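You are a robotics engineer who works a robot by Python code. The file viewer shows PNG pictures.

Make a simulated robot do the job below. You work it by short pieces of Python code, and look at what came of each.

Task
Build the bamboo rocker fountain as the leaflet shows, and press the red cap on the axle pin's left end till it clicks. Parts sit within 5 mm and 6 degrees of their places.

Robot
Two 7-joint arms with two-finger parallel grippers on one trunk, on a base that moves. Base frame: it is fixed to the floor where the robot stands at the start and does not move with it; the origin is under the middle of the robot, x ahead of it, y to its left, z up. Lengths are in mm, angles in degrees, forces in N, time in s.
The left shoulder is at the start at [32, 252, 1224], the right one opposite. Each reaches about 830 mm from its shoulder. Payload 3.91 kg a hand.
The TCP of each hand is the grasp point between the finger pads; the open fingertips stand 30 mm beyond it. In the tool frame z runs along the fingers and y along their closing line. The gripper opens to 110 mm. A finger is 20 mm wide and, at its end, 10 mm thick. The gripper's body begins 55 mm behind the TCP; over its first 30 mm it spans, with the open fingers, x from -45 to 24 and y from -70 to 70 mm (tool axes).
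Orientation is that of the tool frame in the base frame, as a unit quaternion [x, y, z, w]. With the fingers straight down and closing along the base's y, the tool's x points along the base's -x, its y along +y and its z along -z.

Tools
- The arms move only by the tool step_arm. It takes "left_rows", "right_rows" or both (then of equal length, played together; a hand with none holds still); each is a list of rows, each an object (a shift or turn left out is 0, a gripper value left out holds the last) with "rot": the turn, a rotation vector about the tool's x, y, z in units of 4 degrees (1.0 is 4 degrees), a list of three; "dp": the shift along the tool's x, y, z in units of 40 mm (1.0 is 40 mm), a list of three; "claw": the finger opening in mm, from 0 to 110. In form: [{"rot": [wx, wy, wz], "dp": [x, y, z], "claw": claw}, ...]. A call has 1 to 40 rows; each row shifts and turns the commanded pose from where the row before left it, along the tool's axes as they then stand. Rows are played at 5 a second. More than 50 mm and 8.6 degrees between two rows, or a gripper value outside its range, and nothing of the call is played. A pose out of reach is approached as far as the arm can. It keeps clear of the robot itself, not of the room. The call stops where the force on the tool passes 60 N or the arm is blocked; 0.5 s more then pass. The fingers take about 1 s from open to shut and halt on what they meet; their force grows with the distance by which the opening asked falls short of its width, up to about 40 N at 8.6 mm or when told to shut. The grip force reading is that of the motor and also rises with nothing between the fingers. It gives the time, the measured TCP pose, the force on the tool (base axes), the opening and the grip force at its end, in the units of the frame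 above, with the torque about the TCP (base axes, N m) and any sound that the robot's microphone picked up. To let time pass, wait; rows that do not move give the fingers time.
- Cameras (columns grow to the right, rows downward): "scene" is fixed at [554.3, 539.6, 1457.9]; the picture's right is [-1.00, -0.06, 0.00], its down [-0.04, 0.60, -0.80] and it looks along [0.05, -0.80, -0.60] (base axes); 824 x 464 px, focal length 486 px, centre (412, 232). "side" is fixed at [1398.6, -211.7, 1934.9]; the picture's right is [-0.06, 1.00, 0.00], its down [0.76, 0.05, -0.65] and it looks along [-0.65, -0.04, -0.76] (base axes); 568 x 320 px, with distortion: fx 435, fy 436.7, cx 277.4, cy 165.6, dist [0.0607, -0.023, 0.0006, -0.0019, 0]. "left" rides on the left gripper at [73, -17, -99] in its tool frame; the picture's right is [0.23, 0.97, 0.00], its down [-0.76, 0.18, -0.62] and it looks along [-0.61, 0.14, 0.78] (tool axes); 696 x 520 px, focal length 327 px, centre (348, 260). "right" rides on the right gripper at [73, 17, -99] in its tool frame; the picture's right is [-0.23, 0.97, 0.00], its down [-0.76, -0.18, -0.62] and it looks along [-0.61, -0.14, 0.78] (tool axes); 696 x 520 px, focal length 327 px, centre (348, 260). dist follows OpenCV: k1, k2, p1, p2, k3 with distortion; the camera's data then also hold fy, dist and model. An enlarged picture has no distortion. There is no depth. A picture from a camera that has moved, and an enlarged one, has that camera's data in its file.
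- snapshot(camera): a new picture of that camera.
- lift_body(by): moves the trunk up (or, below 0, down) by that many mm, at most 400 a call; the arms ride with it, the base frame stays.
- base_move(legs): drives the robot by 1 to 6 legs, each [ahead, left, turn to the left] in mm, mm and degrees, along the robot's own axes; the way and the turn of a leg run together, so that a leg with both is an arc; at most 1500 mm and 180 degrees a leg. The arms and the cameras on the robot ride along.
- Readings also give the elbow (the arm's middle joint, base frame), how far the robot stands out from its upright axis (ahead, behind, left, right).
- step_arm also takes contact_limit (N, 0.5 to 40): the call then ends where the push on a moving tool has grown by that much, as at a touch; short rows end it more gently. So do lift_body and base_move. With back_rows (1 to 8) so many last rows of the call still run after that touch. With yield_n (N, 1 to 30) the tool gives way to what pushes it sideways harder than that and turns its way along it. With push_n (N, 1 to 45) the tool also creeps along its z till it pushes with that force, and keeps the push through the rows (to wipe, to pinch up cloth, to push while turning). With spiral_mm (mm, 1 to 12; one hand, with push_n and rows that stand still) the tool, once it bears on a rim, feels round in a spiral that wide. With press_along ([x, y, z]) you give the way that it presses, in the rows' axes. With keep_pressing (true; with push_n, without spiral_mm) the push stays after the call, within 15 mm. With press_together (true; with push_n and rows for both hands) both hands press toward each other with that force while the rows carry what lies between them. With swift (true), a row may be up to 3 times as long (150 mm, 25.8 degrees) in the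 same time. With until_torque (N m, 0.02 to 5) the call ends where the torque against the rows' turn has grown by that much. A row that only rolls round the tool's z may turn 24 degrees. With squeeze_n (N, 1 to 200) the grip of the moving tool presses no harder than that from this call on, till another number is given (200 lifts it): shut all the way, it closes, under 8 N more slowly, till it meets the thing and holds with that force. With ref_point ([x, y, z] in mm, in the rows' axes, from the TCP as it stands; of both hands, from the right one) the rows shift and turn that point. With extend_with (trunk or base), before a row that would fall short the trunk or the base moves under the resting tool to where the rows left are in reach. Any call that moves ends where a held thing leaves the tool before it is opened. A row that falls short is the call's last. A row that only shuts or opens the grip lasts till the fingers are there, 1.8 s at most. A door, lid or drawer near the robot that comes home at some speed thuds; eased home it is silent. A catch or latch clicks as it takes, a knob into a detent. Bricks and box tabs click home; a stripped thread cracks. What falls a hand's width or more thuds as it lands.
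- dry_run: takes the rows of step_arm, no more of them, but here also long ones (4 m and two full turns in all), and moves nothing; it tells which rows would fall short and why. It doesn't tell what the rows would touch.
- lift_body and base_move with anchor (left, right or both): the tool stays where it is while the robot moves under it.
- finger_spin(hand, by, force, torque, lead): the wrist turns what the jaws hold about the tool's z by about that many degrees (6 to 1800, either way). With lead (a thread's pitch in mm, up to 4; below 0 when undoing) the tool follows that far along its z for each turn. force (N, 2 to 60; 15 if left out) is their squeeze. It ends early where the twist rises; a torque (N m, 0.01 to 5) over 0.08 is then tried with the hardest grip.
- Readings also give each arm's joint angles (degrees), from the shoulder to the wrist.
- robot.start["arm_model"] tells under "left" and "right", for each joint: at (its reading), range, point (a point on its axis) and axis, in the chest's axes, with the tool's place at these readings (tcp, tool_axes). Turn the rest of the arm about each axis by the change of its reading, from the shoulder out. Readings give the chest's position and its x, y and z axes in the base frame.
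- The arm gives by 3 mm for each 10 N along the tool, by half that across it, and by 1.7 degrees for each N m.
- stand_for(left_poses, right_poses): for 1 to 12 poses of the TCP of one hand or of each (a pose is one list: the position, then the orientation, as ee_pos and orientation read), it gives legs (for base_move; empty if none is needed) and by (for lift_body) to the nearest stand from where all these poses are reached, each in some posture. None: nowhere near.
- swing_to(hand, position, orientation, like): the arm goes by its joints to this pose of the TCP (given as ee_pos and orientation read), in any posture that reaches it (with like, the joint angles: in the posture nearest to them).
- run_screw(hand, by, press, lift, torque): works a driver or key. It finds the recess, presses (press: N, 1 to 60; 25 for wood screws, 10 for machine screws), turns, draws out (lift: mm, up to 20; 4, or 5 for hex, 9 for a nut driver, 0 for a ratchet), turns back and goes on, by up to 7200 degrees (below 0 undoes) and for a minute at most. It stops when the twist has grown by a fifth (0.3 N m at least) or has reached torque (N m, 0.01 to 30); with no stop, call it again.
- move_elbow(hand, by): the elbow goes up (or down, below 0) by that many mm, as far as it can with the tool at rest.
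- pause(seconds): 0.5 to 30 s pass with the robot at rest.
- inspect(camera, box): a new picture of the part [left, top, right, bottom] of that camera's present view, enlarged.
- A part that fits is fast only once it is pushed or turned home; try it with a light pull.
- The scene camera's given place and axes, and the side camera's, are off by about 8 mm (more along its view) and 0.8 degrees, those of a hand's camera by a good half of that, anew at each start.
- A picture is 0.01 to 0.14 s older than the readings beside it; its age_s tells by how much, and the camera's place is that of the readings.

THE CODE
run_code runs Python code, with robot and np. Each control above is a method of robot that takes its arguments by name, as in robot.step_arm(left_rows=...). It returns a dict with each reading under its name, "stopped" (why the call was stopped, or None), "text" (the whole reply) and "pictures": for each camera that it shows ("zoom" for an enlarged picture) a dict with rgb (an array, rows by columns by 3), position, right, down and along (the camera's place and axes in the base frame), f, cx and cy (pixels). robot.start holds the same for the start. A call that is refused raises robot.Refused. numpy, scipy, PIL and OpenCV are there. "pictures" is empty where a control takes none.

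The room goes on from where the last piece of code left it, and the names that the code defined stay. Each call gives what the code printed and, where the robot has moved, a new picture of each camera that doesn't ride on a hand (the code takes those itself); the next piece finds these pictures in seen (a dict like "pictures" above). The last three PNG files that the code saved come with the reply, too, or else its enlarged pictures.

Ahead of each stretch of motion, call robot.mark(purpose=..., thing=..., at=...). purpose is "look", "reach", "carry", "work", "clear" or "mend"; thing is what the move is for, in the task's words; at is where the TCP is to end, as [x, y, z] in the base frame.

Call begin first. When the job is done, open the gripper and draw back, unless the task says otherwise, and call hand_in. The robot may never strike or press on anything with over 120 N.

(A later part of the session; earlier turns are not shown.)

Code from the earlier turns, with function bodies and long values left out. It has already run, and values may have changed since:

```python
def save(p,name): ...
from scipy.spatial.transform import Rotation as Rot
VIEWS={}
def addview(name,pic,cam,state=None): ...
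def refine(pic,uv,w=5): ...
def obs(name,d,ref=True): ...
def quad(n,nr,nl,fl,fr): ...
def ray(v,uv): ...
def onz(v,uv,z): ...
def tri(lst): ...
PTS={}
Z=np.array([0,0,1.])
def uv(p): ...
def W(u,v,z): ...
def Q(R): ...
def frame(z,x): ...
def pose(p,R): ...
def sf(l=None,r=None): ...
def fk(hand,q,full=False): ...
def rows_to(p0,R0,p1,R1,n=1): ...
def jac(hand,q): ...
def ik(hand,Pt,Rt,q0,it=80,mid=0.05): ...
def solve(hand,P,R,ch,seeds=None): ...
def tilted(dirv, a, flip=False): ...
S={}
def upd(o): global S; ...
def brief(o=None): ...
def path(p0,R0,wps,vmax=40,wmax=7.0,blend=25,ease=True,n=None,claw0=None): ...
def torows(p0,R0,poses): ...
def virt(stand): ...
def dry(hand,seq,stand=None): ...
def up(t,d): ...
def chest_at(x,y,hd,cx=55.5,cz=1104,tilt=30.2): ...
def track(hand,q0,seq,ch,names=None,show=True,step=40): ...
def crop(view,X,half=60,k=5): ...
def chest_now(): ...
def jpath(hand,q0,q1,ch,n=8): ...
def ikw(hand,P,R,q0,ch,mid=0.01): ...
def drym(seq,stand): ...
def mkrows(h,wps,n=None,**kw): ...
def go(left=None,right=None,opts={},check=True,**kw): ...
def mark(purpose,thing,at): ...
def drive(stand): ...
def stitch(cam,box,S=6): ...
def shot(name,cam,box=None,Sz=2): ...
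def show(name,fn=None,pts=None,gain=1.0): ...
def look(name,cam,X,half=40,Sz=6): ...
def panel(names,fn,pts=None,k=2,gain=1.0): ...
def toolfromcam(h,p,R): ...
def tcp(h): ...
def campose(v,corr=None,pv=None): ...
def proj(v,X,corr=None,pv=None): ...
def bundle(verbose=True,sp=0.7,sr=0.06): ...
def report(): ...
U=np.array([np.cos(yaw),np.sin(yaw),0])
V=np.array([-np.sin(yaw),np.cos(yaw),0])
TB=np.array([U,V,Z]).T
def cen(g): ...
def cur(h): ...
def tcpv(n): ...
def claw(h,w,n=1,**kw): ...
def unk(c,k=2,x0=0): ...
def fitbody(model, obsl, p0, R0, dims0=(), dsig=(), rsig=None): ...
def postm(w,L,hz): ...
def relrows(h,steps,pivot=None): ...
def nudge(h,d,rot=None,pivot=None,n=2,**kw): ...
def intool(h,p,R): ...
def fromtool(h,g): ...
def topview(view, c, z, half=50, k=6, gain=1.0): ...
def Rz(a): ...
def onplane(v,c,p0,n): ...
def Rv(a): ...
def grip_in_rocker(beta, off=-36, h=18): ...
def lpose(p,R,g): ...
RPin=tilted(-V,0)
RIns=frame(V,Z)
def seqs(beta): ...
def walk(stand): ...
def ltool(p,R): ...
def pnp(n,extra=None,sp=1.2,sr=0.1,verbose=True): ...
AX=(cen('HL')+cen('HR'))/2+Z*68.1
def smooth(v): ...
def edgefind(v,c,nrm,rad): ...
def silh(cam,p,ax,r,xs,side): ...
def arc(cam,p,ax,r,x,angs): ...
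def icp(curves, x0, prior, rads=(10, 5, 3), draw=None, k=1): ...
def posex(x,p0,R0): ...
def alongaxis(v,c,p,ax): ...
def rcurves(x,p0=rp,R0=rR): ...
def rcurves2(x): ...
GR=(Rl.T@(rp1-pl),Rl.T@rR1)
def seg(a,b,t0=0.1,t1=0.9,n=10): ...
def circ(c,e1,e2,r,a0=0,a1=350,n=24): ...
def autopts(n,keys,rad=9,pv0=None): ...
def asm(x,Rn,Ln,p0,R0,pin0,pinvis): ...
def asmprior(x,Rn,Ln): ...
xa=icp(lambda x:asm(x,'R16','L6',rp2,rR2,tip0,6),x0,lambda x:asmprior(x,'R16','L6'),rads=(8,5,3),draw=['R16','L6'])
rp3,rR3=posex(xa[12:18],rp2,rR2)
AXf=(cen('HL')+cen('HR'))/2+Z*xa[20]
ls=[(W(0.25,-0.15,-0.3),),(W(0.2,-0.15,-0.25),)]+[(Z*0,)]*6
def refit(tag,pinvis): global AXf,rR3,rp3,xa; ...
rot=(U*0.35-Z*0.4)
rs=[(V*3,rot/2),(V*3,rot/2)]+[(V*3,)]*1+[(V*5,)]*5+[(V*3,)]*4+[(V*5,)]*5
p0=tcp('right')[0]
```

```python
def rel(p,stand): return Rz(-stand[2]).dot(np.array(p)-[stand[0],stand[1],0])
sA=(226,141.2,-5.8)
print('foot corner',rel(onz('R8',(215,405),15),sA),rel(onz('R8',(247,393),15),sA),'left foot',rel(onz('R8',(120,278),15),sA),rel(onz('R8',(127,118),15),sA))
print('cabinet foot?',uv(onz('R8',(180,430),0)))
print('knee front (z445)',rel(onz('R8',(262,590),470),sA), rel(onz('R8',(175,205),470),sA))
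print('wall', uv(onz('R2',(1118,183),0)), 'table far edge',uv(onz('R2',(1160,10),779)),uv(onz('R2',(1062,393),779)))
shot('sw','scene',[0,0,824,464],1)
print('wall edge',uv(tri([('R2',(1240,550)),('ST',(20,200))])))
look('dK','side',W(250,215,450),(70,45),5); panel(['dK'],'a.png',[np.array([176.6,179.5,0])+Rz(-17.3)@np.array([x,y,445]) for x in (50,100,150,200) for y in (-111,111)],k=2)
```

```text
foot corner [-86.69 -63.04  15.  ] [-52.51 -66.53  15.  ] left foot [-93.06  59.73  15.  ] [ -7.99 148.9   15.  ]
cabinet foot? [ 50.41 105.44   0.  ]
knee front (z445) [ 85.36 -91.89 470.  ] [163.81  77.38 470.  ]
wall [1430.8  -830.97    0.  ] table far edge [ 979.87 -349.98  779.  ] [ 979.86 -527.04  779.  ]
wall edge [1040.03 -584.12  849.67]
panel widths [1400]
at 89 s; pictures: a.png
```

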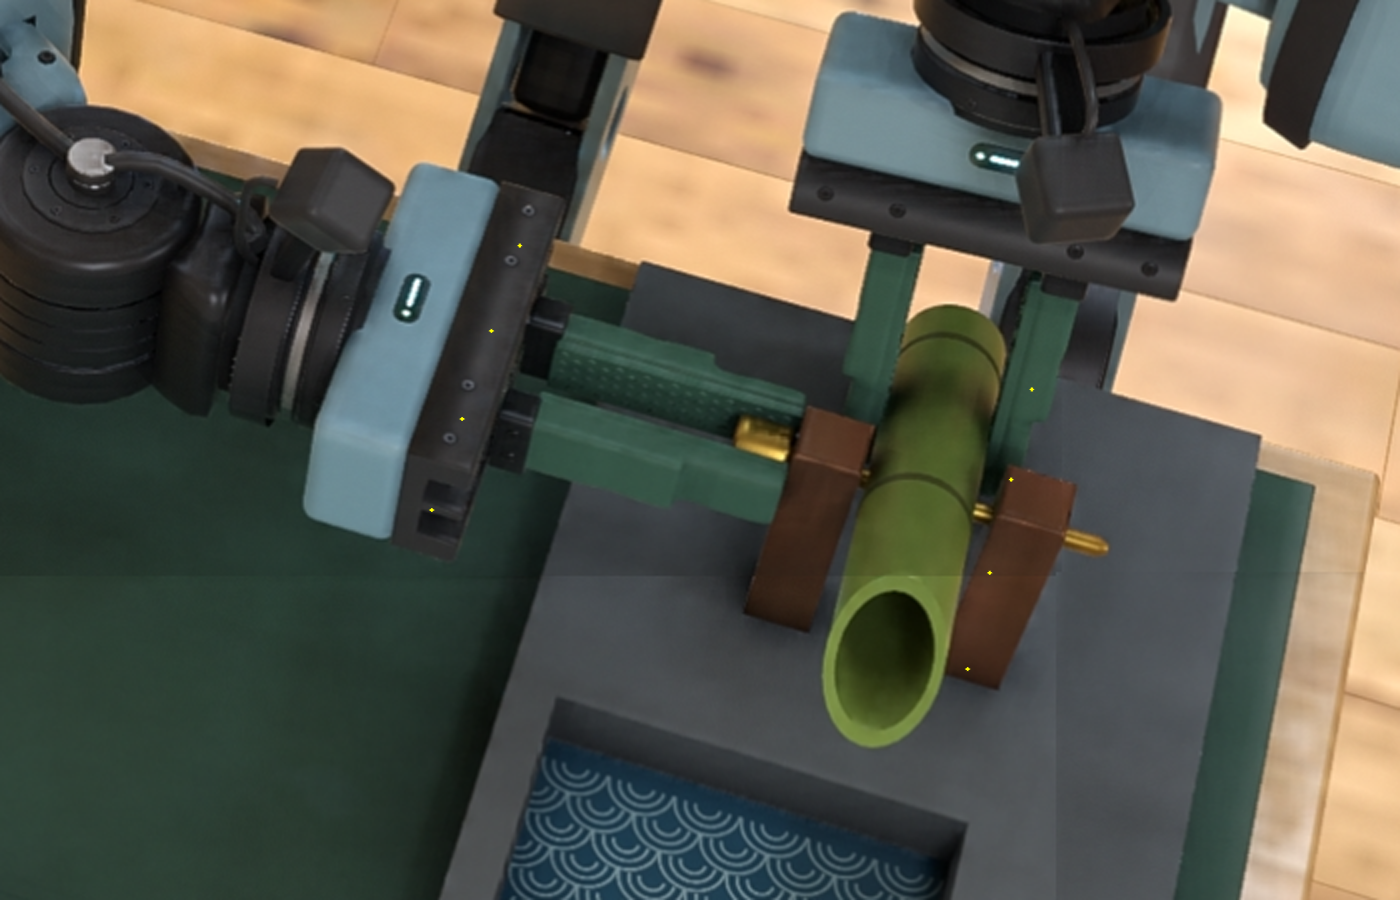

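```python
capT=PTS['cap_top']; print(uv(capT))
print('chair',onz(addview('_t',robot.start['pictures']['side'],'side'),(300,52),0)); del VIEWS['_t']
capp=capT+Z*16
for (u0,v0,hd) in [(175,-330,-45),(175,-380,-42),(170,-280,-52),(165,-250,-58)]:
    p=W(u0,v0,0); st_=(p[0],p[1],hd); ch=chest_at(*st_)
    print('--',u0,v0,hd,'shoulder',uv(ch[0]+ch[1]@np.array([20,252,0])))
    for fr in (60,110):
        Rc=tilted(Rz(fr)@U,0)
        q,e,m=ikw('left',capp+Z*70,Rc,[120,40,-90,60,-95,90,-40],ch,0.05)
        track('left',q,[(capp+Z*70,Rc),(capp,Rc)],ch)
p=W(188,150,0); standC=(p[0],p[1],-5); ch=chest_at(*standC)
RCap=frame(-V,Z)
print('left press'); q,e,m=ikw('left',AX+V*130+Z*60,RCap,[68,40,-60,103,-40,36,-89],ch,0.05); track('left',q,[(AX+V*130+Z*60,RCap),(AX+V*75,RCap)],ch)
print('right'); RPT=tilted(-V,15); PTg=cen('PT')-Z*19-RPT[:,2]*11; RHT=tilted(U,15)
q,e,m=ikw('right',AX-V*85,RIns,[68,40,-60,103,-40,36,-89],ch,0.05)
sp=PTS['spout_top']
sq=[(AX-V*85,RIns),(AX-V*170+Z*30,RIns),(W(720,-200,1020),RPT),(PTg+Z*60,RPT),(PTg,RPT),(PTg+Z*40,RPT),(W(730,-50,1030),tilted(Rz(45)@-V,15)),(W(665,352,1060),RHT),(W(665,352,965),RHT),(W(665,352,1030),RHT),(W(720,-50,1000),tilted(Rz(45)@-V,0)),(sp+Z*60,RPin),(sp,RPin),(sp+Z*50,RPin),(W(700,-100,980),frame(V-Z,V+Z)),(W(668,230,960),RIns),(W(668,280,960),RIns)]
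track('right',q,sq,ch)
```

```text
[ 898.69 -396.4   802.64]
chair [-1345.13  -219.63     0.  ]
-- 175 -330 -45 shoulder [ 355.66 -139.83 1093.94]
0 [ 899. -396.  889.] q [120.  27. -92.  52. -89.  88. -67.] m 27 e 0 elbow [ 688. -171. 1090.]
1 [ 899. -396.  819.] q [113.  26. -93.  49. -91.  82. -69.] m 30 e 0 elbow [ 685. -178. 1054.]
0 [ 899. -396.  889.] q [120.  27. -92.  52. -89.  88. -17.] m 27 e 0 elbow [ 688. -171. 1090.]
1 [ 899. -396.  819.] q [113.  26. -93.  49. -91.  82. -19.] m 30 e 0 elbow [ 685. -178. 1054.]
-- 175 -380 -42 shoulder [ 345.46 -180.64 1093.94]
0 [ 899. -396.  889.] q [120.  30. -92.  56. -89.  88. -70.] m 27 e 0 elbow [ 680. -179. 1091.]
1 [ 899. -396.  819.] q [113.  28. -93.  53. -91.  81. -71.] m 31 e 0 elbow [ 677. -186. 1055.]
0 [ 899. -396.  889.] q [120.  30. -92.  56. -89.  88. -20.] m 27 e 0 elbow [ 680. -179. 1090.]
1 [ 899. -396.  819.] q [113.  28. -93.  53. -91.  81. -21.] m 31 e 0 elbow [ 677. -186. 1055.]
-- 170 -280 -52 shoulder [ 372.49 -113.26 1093.94]
0 [ 899. -396.  889.] q [120.  32. -92.  54. -89.  88. -64.] m 27 e 0 elbow [ 704. -157. 1090.]
1 [ 899. -396.  819.] q [113.  31. -92.  51. -91.  82. -65.] m 30 e 0 elbow [ 700. -164. 1055.]
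0 [ 899. -396.  889.] q [120.  32. -92.  54. -89.  88. -14.] m 27 e 0 elbow [ 704. -157. 1090.]
1 [ 899. -396.  819.] q [113.  31. -92.  51. -91.  82. -15.] m 30 e 0 elbow [ 700. -164. 1054.]
-- 165 -250 -58 shoulder [ 383.81 -105.34 1093.94]
0 [ 899. -396.  889.] q [119.  38. -91.  57. -89.  88. -61.] m 27 e 0 elbow [ 715. -148. 1089.]
1 [ 899. -396.  819.] q [112.  37. -91.  54. -91.  81. -62.] m 30 e 0 elbow [ 712. -155. 1055.]
0 [ 899. -396.  889.] q [119.  38. -91.  57. -89.  88. -11.] m 27 e 0 elbow [ 715. -148. 1089.]
1 [ 899. -396.  819.] q [112.  37. -91.  54. -91.  81. -12.] m 30 e 0 elbow [ 712. -155. 1055.]
left press
0 [573. 408. 938.] q [ 67.  56. -47. 104. -28.  66. -88.] m 40 e 0 elbow [282. 699. 942.]
1 [573. 353. 878.] q [ 62.  48. -49. 103. -36.  61. -91.] m 40 e 0 elbow [292. 669. 899.]
right
0 [573. 193. 878.] q [ 55.  50. -58. 125. -52.  15. -82.] m 19 e 0 elbow [ 474. -289.  888.]
1 [573. 108. 908.] q [ 36.  61. -33. 131. -41.  26. -88.] m 13 e 0 elbow [ 416. -347.  921.]
2 [ 720. -200. 1020.] q [133.  73. -86. 108. -92. 115. -45.] m 0 e 1 elbow [ 502. -354. 1124.]
3 [ 800. -466. 1027.] q [ 135.   71.  -87.   52. -112.  103. -101.] m 1 e 0 elbow [ 510. -349. 1129.]
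4 [ 800. -466.  967.] q [ 126.   74.  -87.   56. -108.   96.  -97.] m 15 e 0 elbow [ 500. -358. 1108.]
5 [ 800. -466. 1007.] q [ 132.   72.  -87.   54. -111.  101. -100.] m 14 e 0 elbow [ 506. -352. 1122.]
6 [ 730.  -50. 1030.] q [139.  56. -92. 113. -89. 105. -68.] m 6 e 0 elbow [ 565. -290. 1160.]
7 [ 665.  352. 1060.] q [142.  -5. -91.  74. -83.  93. -89.] m 12 e 0 elbow [ 598.   45. 1217.]
8 [665. 352. 965.] q [133.  -4. -96.  80. -91.  87. -84.] m 18 e 0 elbow [ 616.   44. 1166.]
9 [ 665.  352. 1030.] q [139.  -5. -92.  76. -86.  91. -87.] m 18 e 0 elbow [ 606.   44. 1200.]
10 [ 720.  -50. 1000.] q [133.  60. -89. 110. -80.  99. -72.] m 16 e 0 elbow [ 556. -306. 1136.]
11 [ 670. -462.  931.] q [ 86. 101. -58.  82. -84.  88. -94.] m 14 e 0 elbow [ 366. -408. 1127.]
12 [ 670. -462.  871.] q [ 77. 100. -61.  82. -81.  77. -95.] m 33 e 0 elbow [ 373. -407. 1127.]
13 [ 670. -462.  921.] q [ 72. 102. -51.  82. -80.  83. -95.] m 32 e 0 elbow [ 368. -406. 1143.]
14 [ 700. -100.  980.] q [ 64.  82. -25. 110. -57.  73. -56.] m 32 e 0 elbow [ 438. -389. 1061.]
15 [668. 230. 960.] q [ 65.  37. -45. 115. -73.  30. -50.] m 24 e 0 elbow [ 527. -222.  879.]
16 [668. 280. 960.] q [ 72.  32. -53. 110. -79.  25. -45.] m 31 e 0 elbow [ 552. -186.  884.]
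at 89 s; pictures: none, as the robot has not moved
```

```python
pl,Rl=tcp('left'); pr,Rr_=tcp('right')
mark('clear','axle pin and rocker',pr-V*130+Z*80)
o=upd(robot.step_arm(left_rows=[dict(claw=43)],right_rows=[dict(claw=27)])); brief()
Rup=tilted(-U,0)
go(left=[(pl-Rl[:,2]*45,Rl,43),(W(560,320,1005),Rup,43)],right=[(pr-V*45,Rr_,27),(W(545,85,960),RIns,0)],vmax=35,blend=12); brief()
look('d2','side',AX,(50,50)); look('s2','scene',AX,(60,50)); panel(['d2','s2'],'a.png',k=1.4,gain=1.3)
shot('R20','right',[150,0,600,330],3); show('R20')
```

```text
stopped: None | t 89.6
left uv [531.32 277.75 883.  ] F [-0.66  0.1   0.4 ] w 42.5 g 0.2 q [116.4, 22.2, -94.2, 125.3, -115.2, 95.3, 103.6]
right uv [574.49 210.03 879.7 ] F [-0.22  0.03 -0.7 ] w 27.3 g 0.0 q [68.3, 38.0, -60.5, 102.7, -40.2, 36.2, -88.4]
stopped: None | t 91.5
left uv [ 558.81  318.14 1005.8 ] F [ 0.03 -0.1   0.2 ] w 42.5 g 0.1 q [125.6, 29.4, -80.2, 110.5, -80.7, 100.3, 81.8]
right uv [545.54  85.88 960.2 ] F [ 0.53 -0.36 -0.5 ] w 0.0 g 31.1 q [65.2, 59.7, -49.0, 115.6, -28.3, 44.2, -86.4]
panel widths [840, 1008]
at 91 s; pictures: scene, side, a.png, R20.png
```

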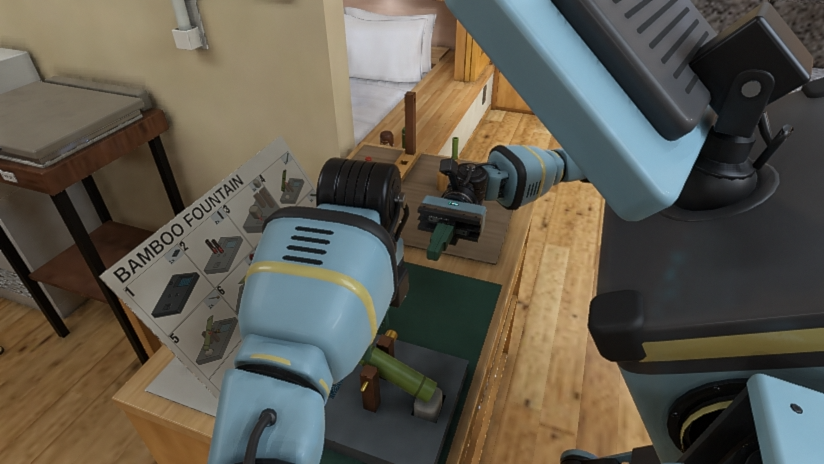

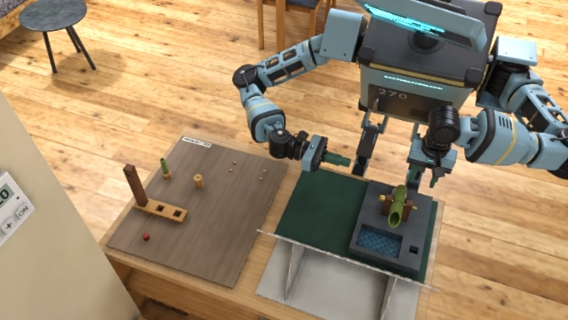

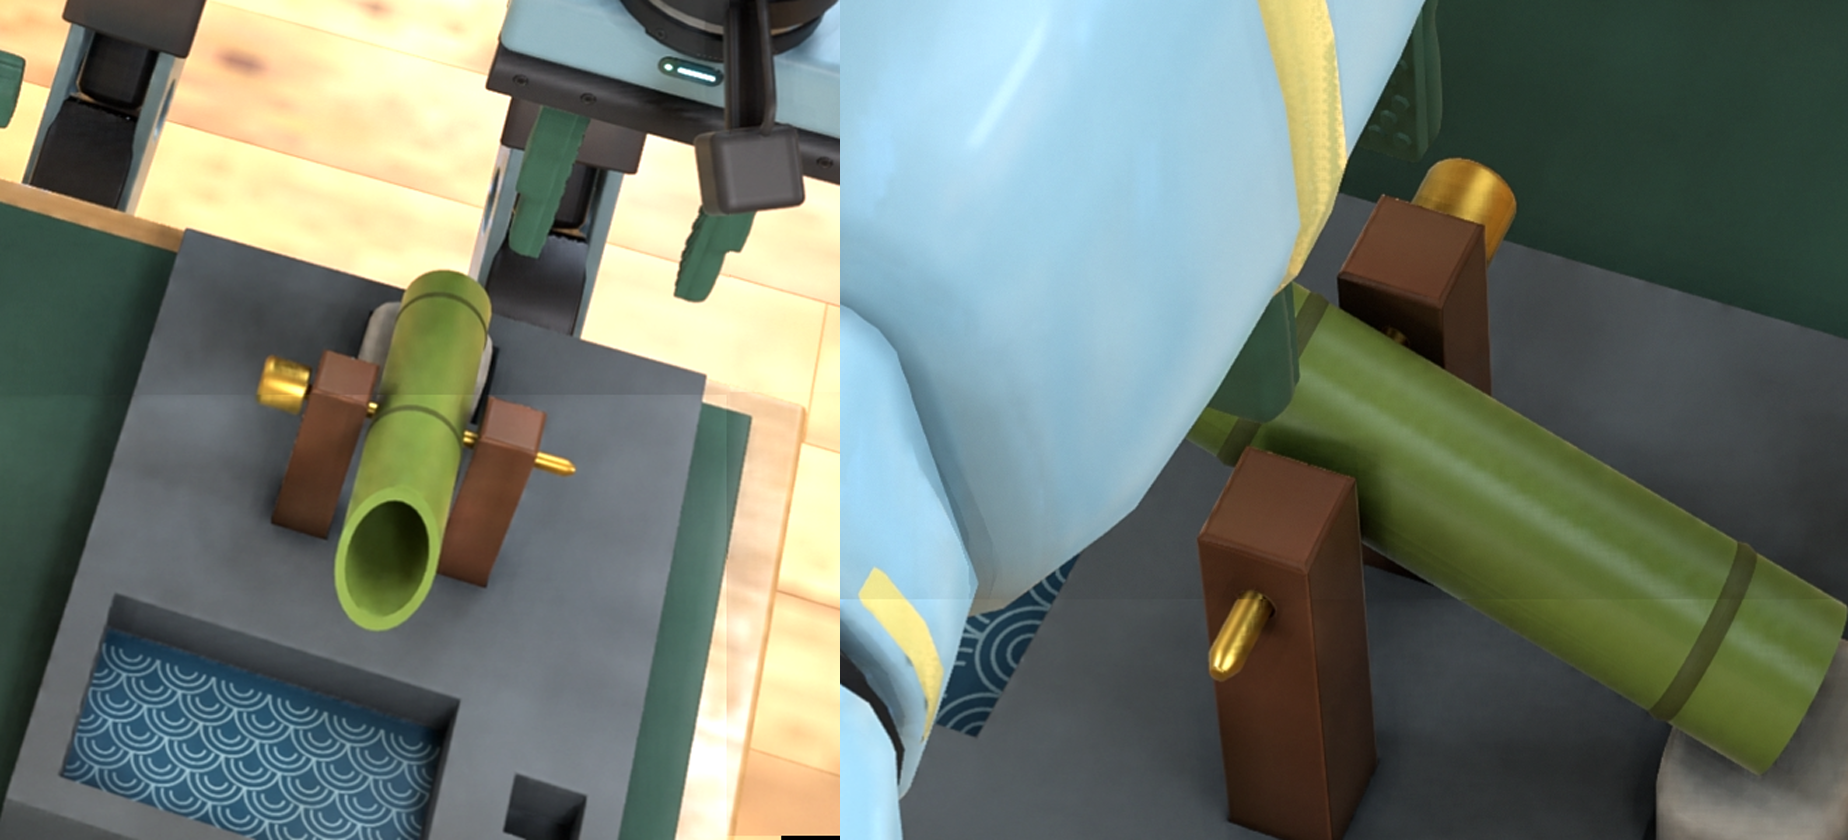

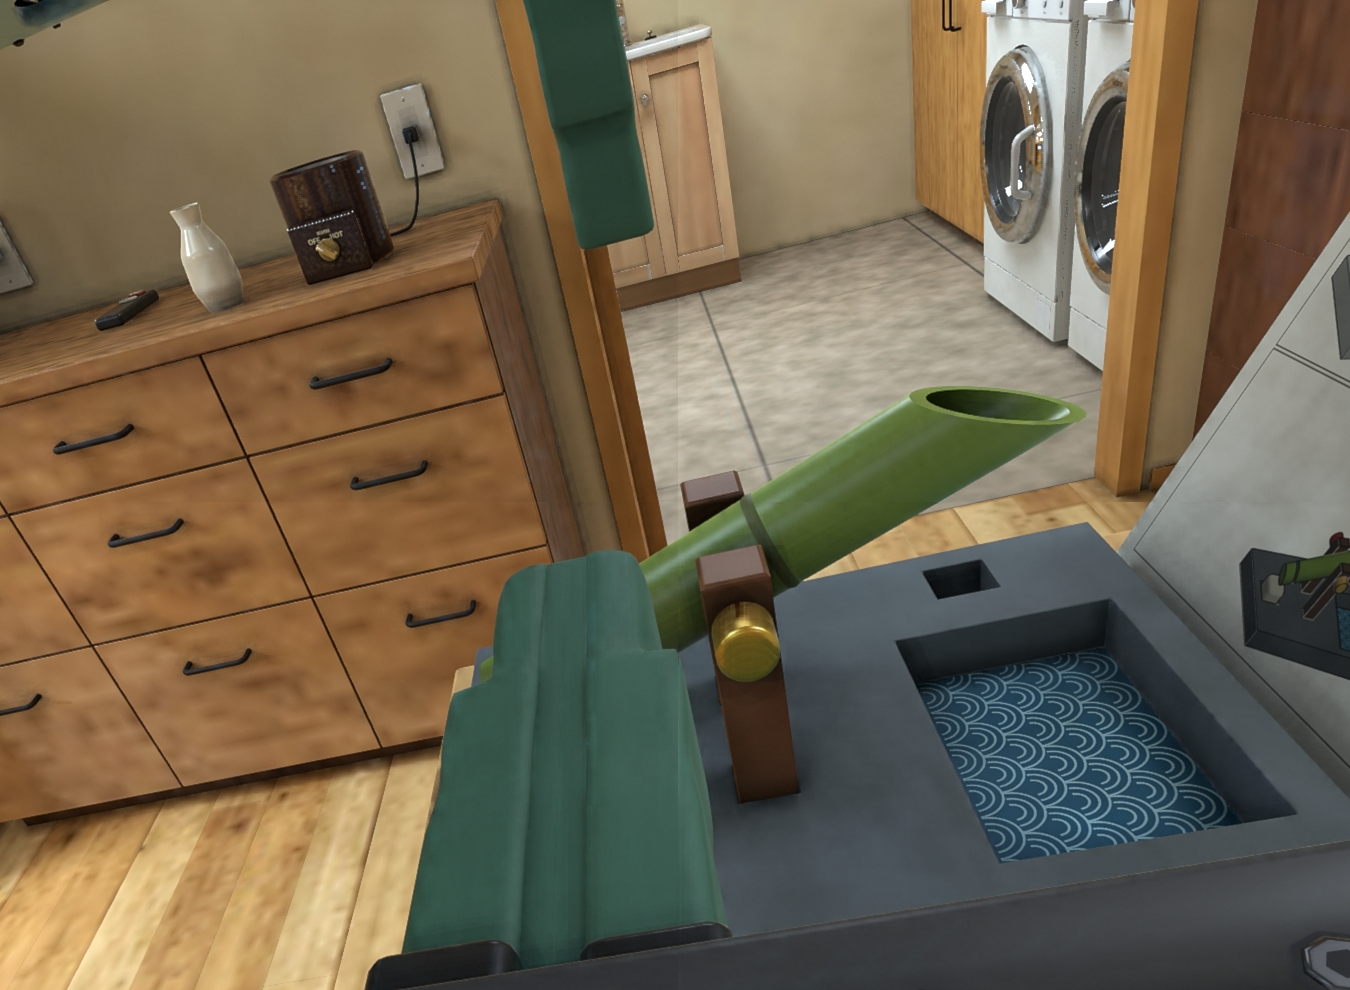

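```python
VIEWS['sPin']=VIEWS.pop('s2'); VIEWS['dPin2']=VIEWS.pop('d2')
def walk(stand):
    a,l,t=drive(stand); d=Rot.from_euler('z',-t/2,degrees=True).apply([a,l,0]); h=np.radians(abs(t))/2
    if h>1e-3: d=d*h/np.sin(h)
    o=upd(robot.base_move(legs=[[float(d[0]),float(d[1]),float(t)]])); print('stand',o['robot x, y, heading'],'wanted',np.array(stand),o['stopped']); return o
p=W(165,-285,0); standT2=(p[0],p[1],-50)
capp=capT+Z*16.5
sq=[(W(740,-335,985),Rup),(W(880,-360,915),Rup),(capp+Z*45,Rup),(capp,Rup)]
track('left',S['left_joint angles'],sq,chest_at(*standT2)); print(dry('left',sq,standT2))
mark('reach','red cap',capp)
walk(standT2); brief()
```

```text
0 [ 740. -335.  985.] q [132.  51. -92. 103. -81.  96.  85.] m 19 e 0 elbow [ 683.  -33. 1140.]
1 [ 880. -360.  915.] q [123.  37. -93.  64. -87.  90.  59.] m 21 e 0 elbow [ 696. -112. 1106.]
2 [ 899. -396.  864.] q [118.  27. -93.  48. -89.  85.  53.] m 28 e 0 elbow [ 690. -170. 1078.]
3 [ 899. -396.  819.] q [113.  26. -92.  45. -91.  82.  52.] m 31 e 0 elbow [ 687. -176. 1054.]
every row is in reach
stand [66.9, -328.5, -50.4] wanted [  71.21 -321.53  -50.  ] None
stopped: None | t 96.7
left uv [ 587.13 -449.98 1006.2 ] F [ 0.52  0.69 -0.1 ] w 42.5 g 0.1 q [125.6, 29.4, -80.2, 110.5, -80.8, 100.3, 81.8]
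right uv [ 452.39 -637.22  960.1 ] F [ 0.41  0.03 -0.1 ] w 0.0 g 31.1 q [65.2, 59.7, -49.0, 115.6, -28.3, 44.2, -86.4]
at 97 s; pictures: scene, side
```

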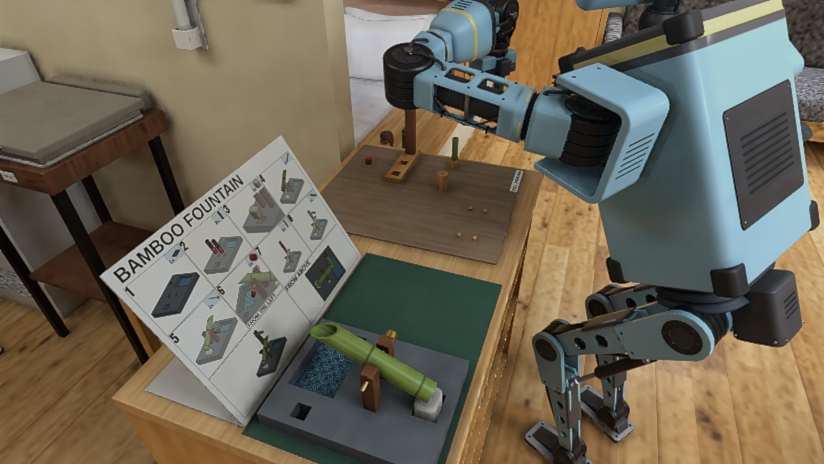

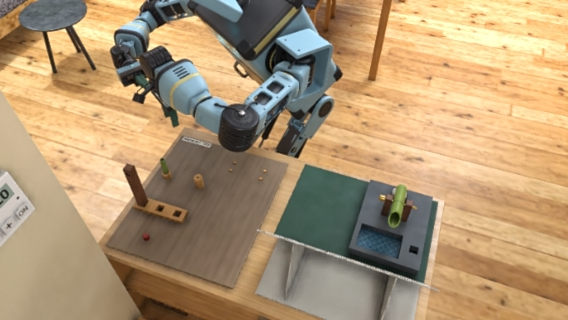

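```python
look('sA','scene',AX+V*45,(22,22)); look('dA','side',AX,(25,15)); panel(['sA','dA'],'a.png',[AX+V*d for d in (-56,-41,-39,39,50,53,55)],k=3,gain=1.3)
mark('reach','red cap',capp)
go(left=[(W(740,-340,990),Rup,40),(W(880,-362,915),Rup,36),(capp+Z*35,Rup,36)],vmax=40,blend=18); brief(); print(uv(tcp('left')[0]))
shot('L21','left',[200,30,520,300],4); show('L21',pts={'c':capT,'b':capT-Z*18})
```

```text
panel widths [792, 900]
stopped: None | t 99.8
left uv [ 898.63 -391.88  853.4 ] F [-0.03  0.1   0.7 ] w 35.8 g 0.0 q [114.1, 28.8, -86.5, 48.6, -94.3, 87.1, 52.5]
right uv [ 452.2  -637.28  960.1 ] F [-0.02  0.73 -0.5 ] w 0.0 g 30.5 q [66.2, 60.1, -48.7, 116.4, -28.3, 43.9, -85.4]
[ 899.52 -392.51  853.15]
at 100 s; pictures: scene, side, a.png, L21.png
```

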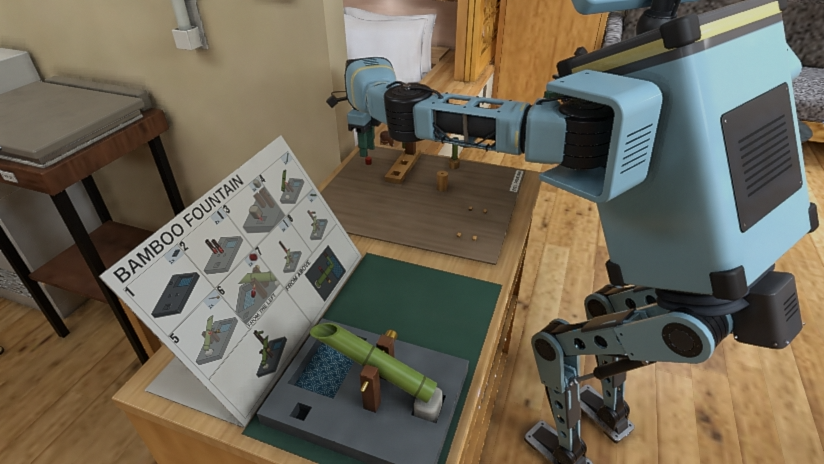

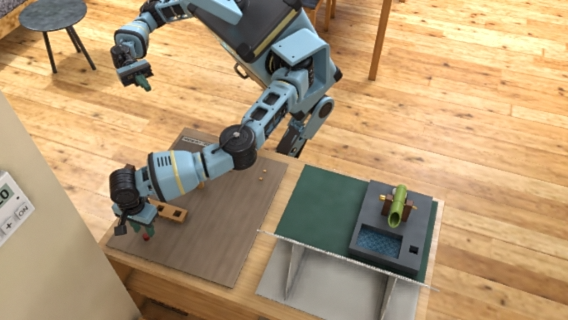

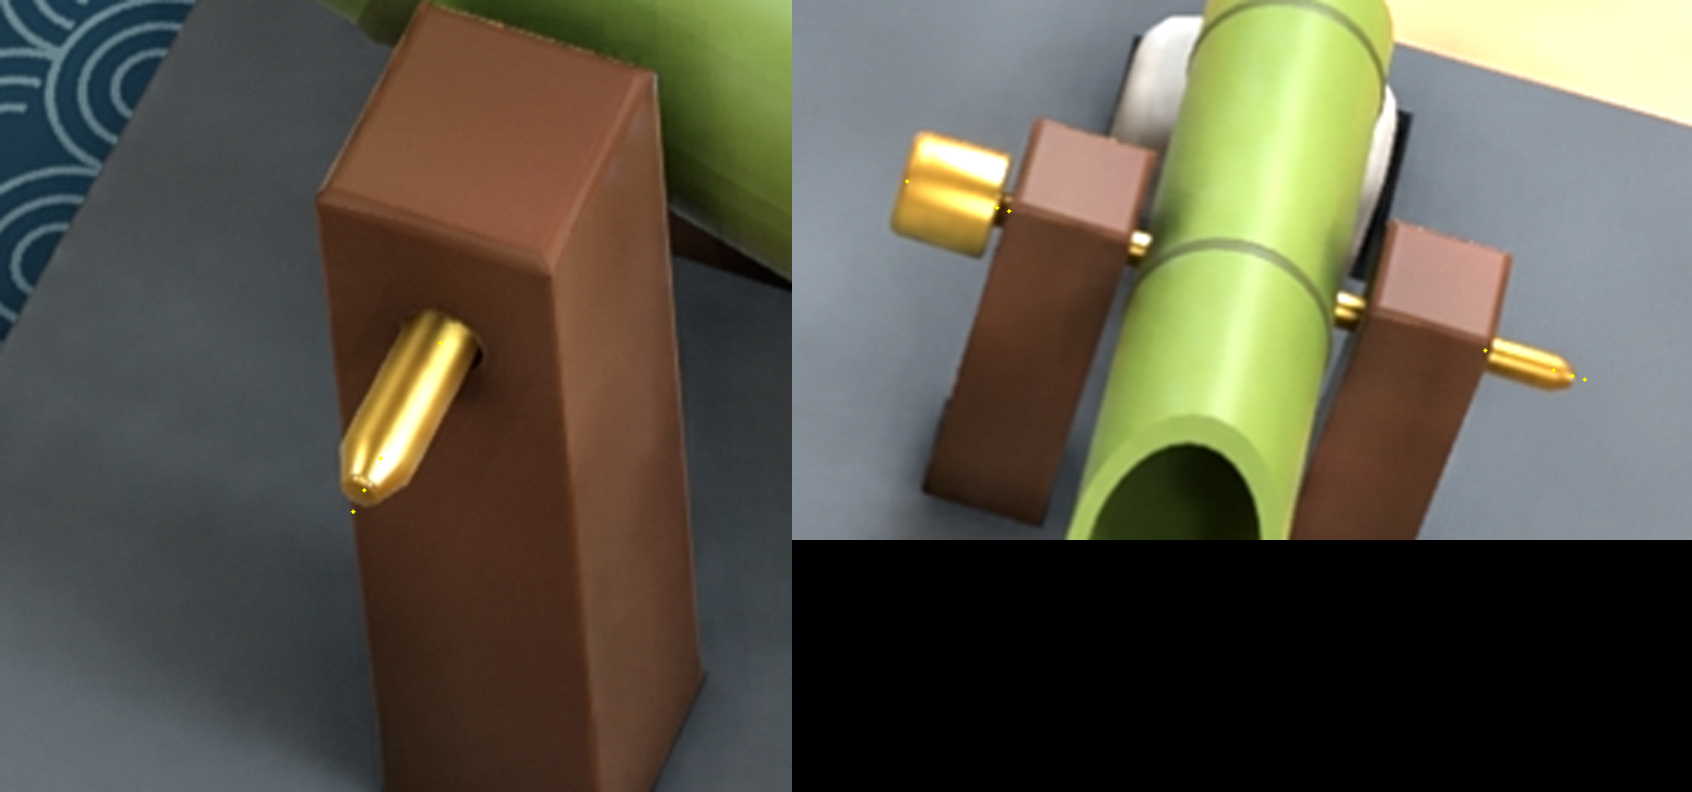

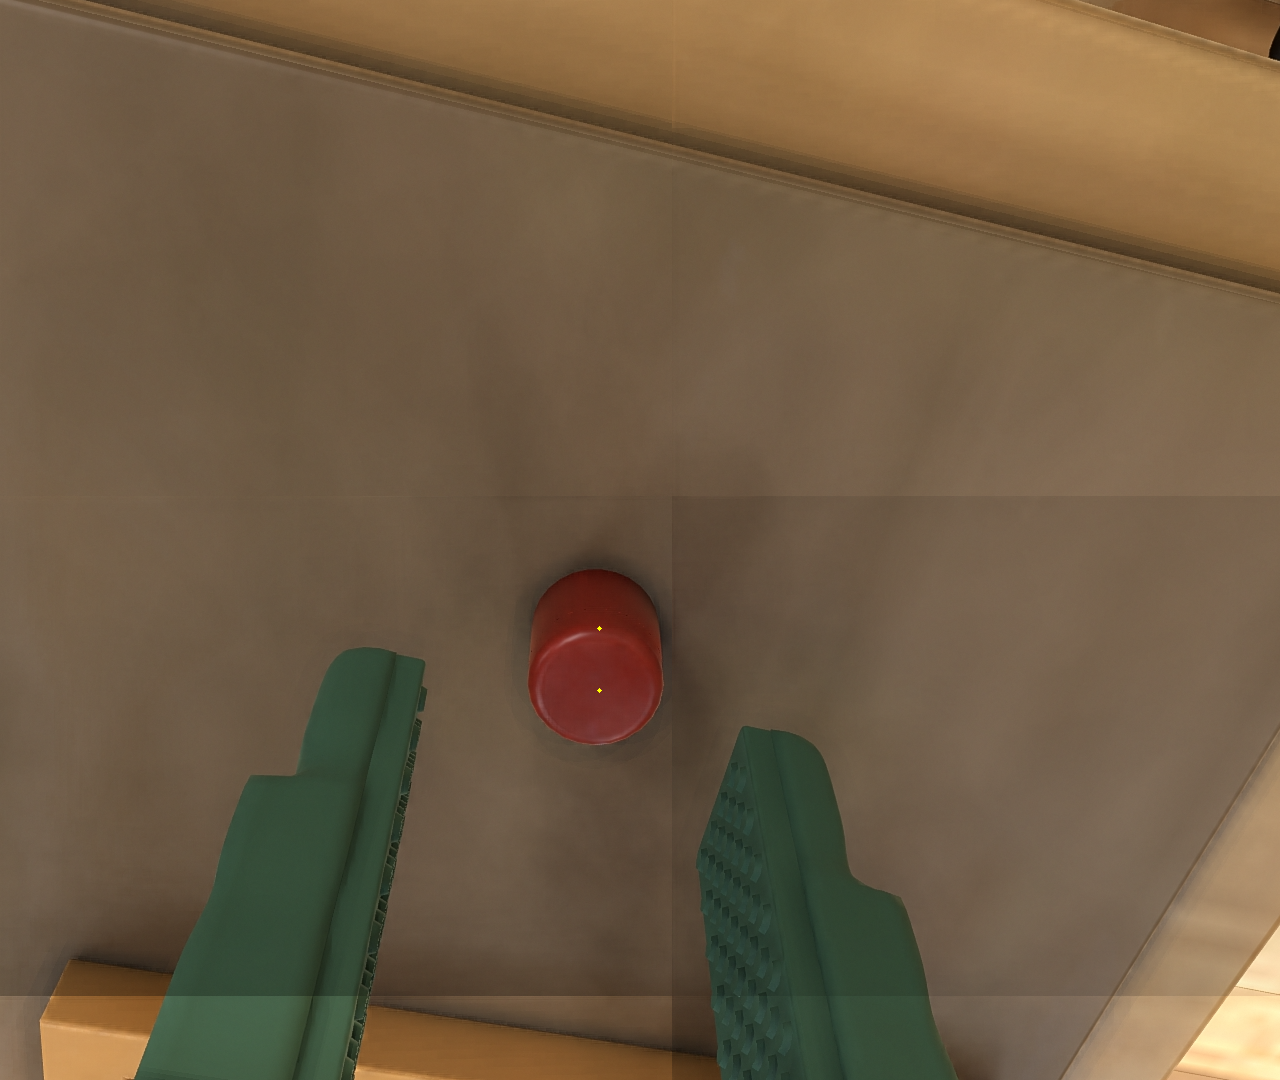

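```python
cc=onz('L21',(596,688),capT[2]); print(uv(cc))
capp=cc+Z*16.8
go(left=[(capp,Rup,30)],vmax=20); brief(); print(uv(tcp('left')[0]),uv(capp))
shot('L22','left',[250,120,450,300],5); show('L22',pts={'c':cc,'b':cc-Z*18}); 
c2=None
look('s2','scene',capT,14); look('d2','side',capT,14); panel(['s2','d2'],'a.png',k=4)
```

```text
[ 898.91 -395.96  802.64]
stopped: None | t 101.0
left uv [ 898.4  -398.77  819.3 ] F [-0.53  0.36 -1.1 ] w 30.6 g 0.1 q [111.0, 27.4, -87.0, 46.8, -95.4, 83.4, 52.3]
right uv [ 452.2  -637.28  960.1 ] F [-0.65 -0.94  0.5 ] w 0.0 g 30.9 q [66.2, 60.1, -48.7, 116.4, -28.3, 43.9, -85.4]
[ 897.7  -399.15  818.61] [ 898.91 -395.96  819.44]
panel widths [672, 672]
at 101 s; pictures: scene, side, L22.png, a.png
```

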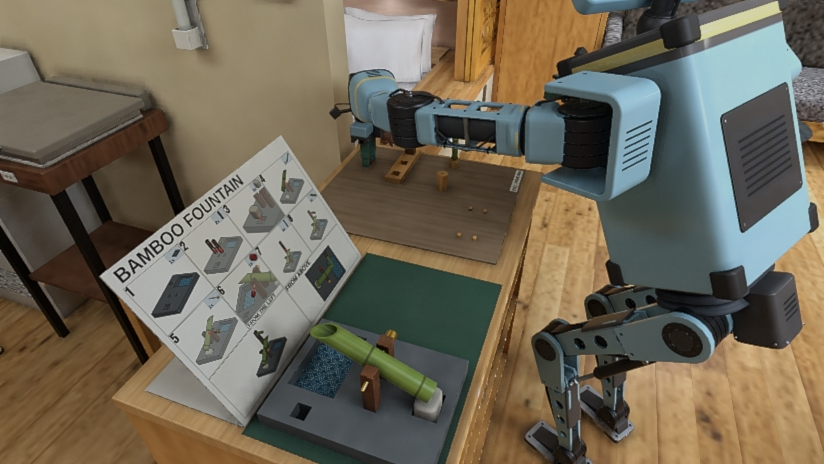

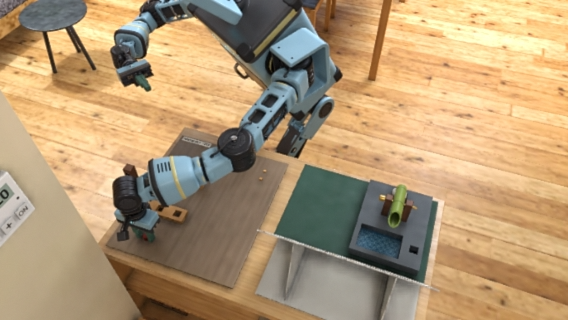

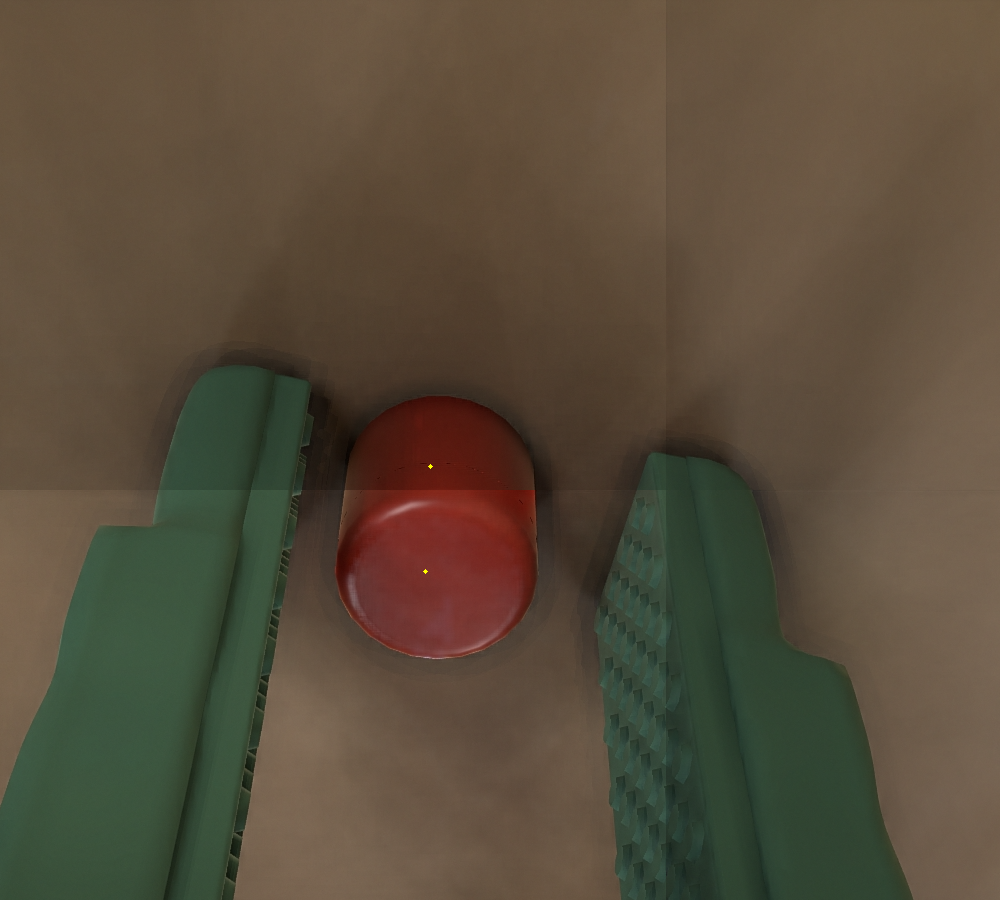

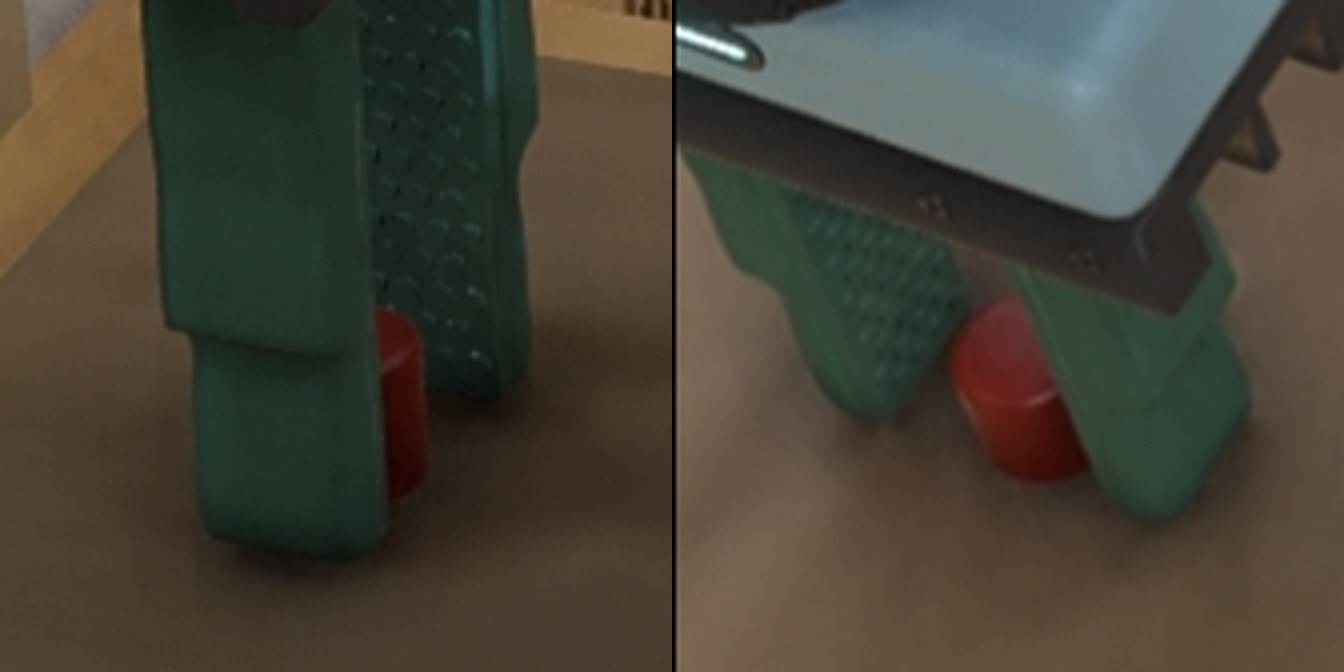

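```python
upd(robot.step_arm(left_rows=relrows('left',[(W(0.5,2.0,0.5),None,25)]))); claw('left',0); brief()
pg,Rg=tcp('left'); print(uv(pg))
shot('L23','left',[250,120,450,300],5)
addview('sw',seen['scene'],'scene'); sT=S['robot x, y, heading']
print('toe',rel(onz('sw',(525,437),10),sT),rel(onz('sw',(541,421),10),sT),'knee',rel(onz('sw',(533,347),445),sT))
p=W(183,150,0); standC=(p[0],p[1],-5); f=virt(standC); carL=f(W(573,420,1000),RCap); print(uv(carL[0]))
from scipy.spatial.transform import Slerp
def mixR(A,B,t): return Slerp([0,1],Rot.from_matrix([A,B]))([t]).as_matrix()[0]
sq=[(pg+Z*40,Rg),(W(870,-350,925),mixR(Rg,carL[1],0.1)),(W(760,-320,1000),mixR(Rg,carL[1],0.45)),carL]
track('left',S['left_joint angles'],sq,chest_now()); print(dry('left',sq))
```

```text
stopped: None | t 102.3
left uv [ 897.95 -397.34  820.6 ] F [-0.42 -0.66  0.6 ] w 16.3 g 40.0 q [111.1, 27.6, -86.9, 47.0, -95.3, 83.4, 52.2]
right uv [ 452.2  -637.28  960.  ] F [0.13 0.25 0.2 ] w 0.0 g 31.1 q [66.2, 60.1, -48.7, 116.4, -28.3, 43.9, -85.4]
[ 897.51 -397.03  820.19]
toe [ 95.07 156.72  10.  ] [101.68  74.29  10.  ] knee [119.15 185.04 445.  ]
[ 628.99 -381.09 1000.  ]
0 [ 898. -397.  860.] q [115.  29. -89.  50. -93.  86.  53.] m 29 e 0 elbow [ 689. -168. 1069.]
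1 [ 870. -350.  925.] q [119.  48. -86.  78. -90.  83.  52.] m 30 e 0 elbow [ 689.  -58. 1093.]
2 [ 760. -320. 1000.] q [102.  75. -63. 112. -70.  57.  15.] m 32 e 0 elbow [ 621.   89. 1073.]
3 [ 629. -381. 1000.] q [ 73.  57. -44. 106. -26.  66. -80.] m 30 e 0 elbow [630.  28. 963.]
every row is in reach
at 102 s; pictures: scene, side, 593_zoom.png, 594_zoom.png, 595_zoom.png
```

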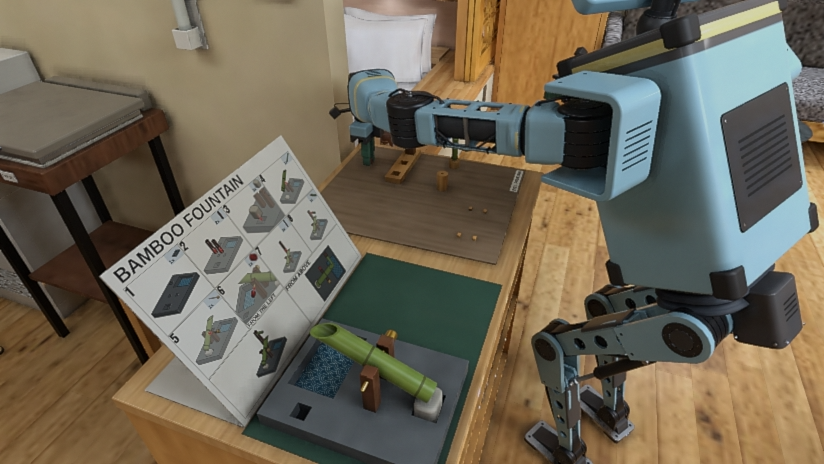

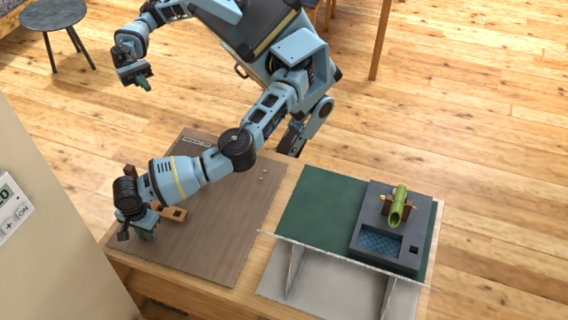

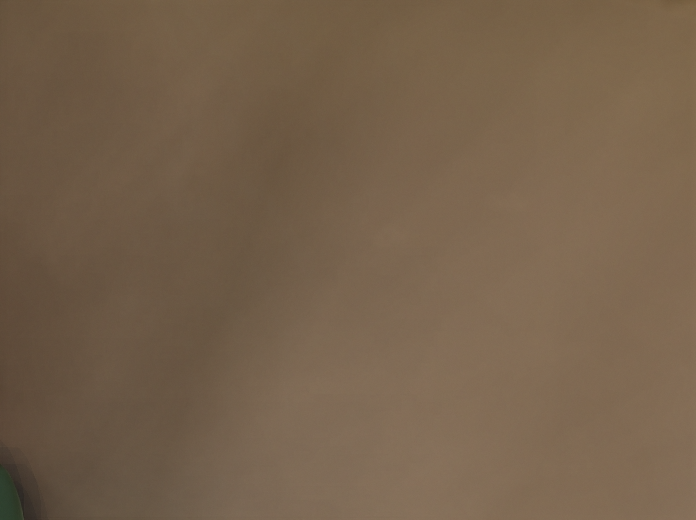

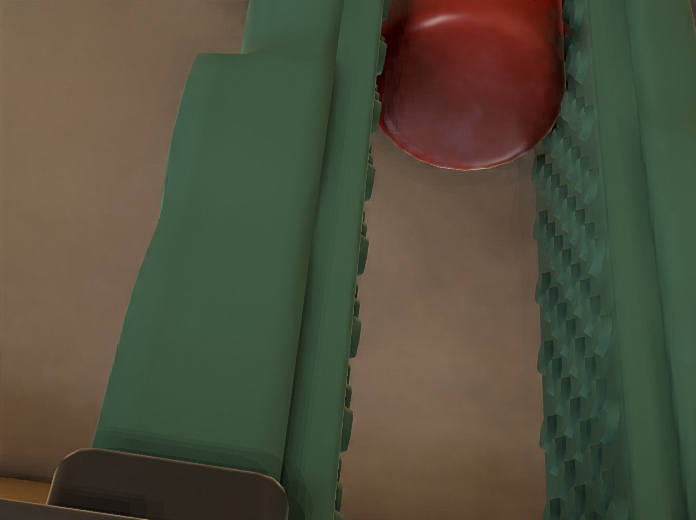

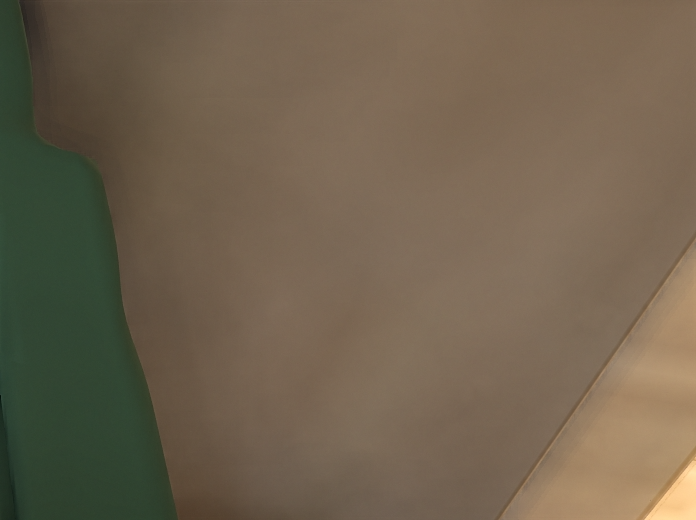

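```python
RLc=tilted(V,0); carL=f(W(560,430,1000),RLc); print(uv(carL[0]))
sq=[(pg+Z*40,Rg),(W(875,-350,925),mixR(Rg,carL[1],0.1)),(W(770,-320,990),mixR(Rg,carL[1],0.45)),carL]
track('left',S['left_joint angles'],sq,chest_now())
mark('carry','red cap',AX+V*100)
go(left=sq,vmax=40,blend=14); brief(); print('elbows',uv(S['left_elbow']),uv(S['right_elbow']))
shot('L24','left',[250,120,450,300],5); show('L24')
```

```text
[ 626.98 -364.81 1000.  ]
0 [ 898. -397.  860.] q [115.  29. -89.  50. -93.  86.  53.] m 29 e 0 elbow [ 689. -168. 1069.]
1 [ 875. -350.  925.] q [123.  41. -91.  68. -88.  91.  46.] m 24 e 0 elbow [ 693.  -99. 1107.]
2 [ 770. -320.  990.] q [131.  53. -90.  98. -82.  97.  17.] m 18 e 0 elbow [ 679.  -27. 1136.]
3 [ 627. -365. 1000.] q [134.  46. -88. 119. -76.  95. -29.] m 18 e 0 elbow [ 684.  -64. 1154.]
stopped: None | t 107.3
left uv [ 628.89 -364.26 1002.  ] F [ 0.24  1.23 -0.4 ] w 16.3 g 40.1 q [123.0, 45.7, -75.9, 119.1, -79.9, 103.0, -28.1]
right uv [ 452.11 -637.31  960.  ] F [-0.32 -0.31 -0.4 ] w 0.0 g 30.8 q [65.8, 60.0, -48.8, 116.1, -28.3, 44.0, -85.7]
elbows [ 690.    -69.12 1117.4 ] [  43.77 -843.37  958.  ]
at 107 s; pictures: scene, side, L24.png
```

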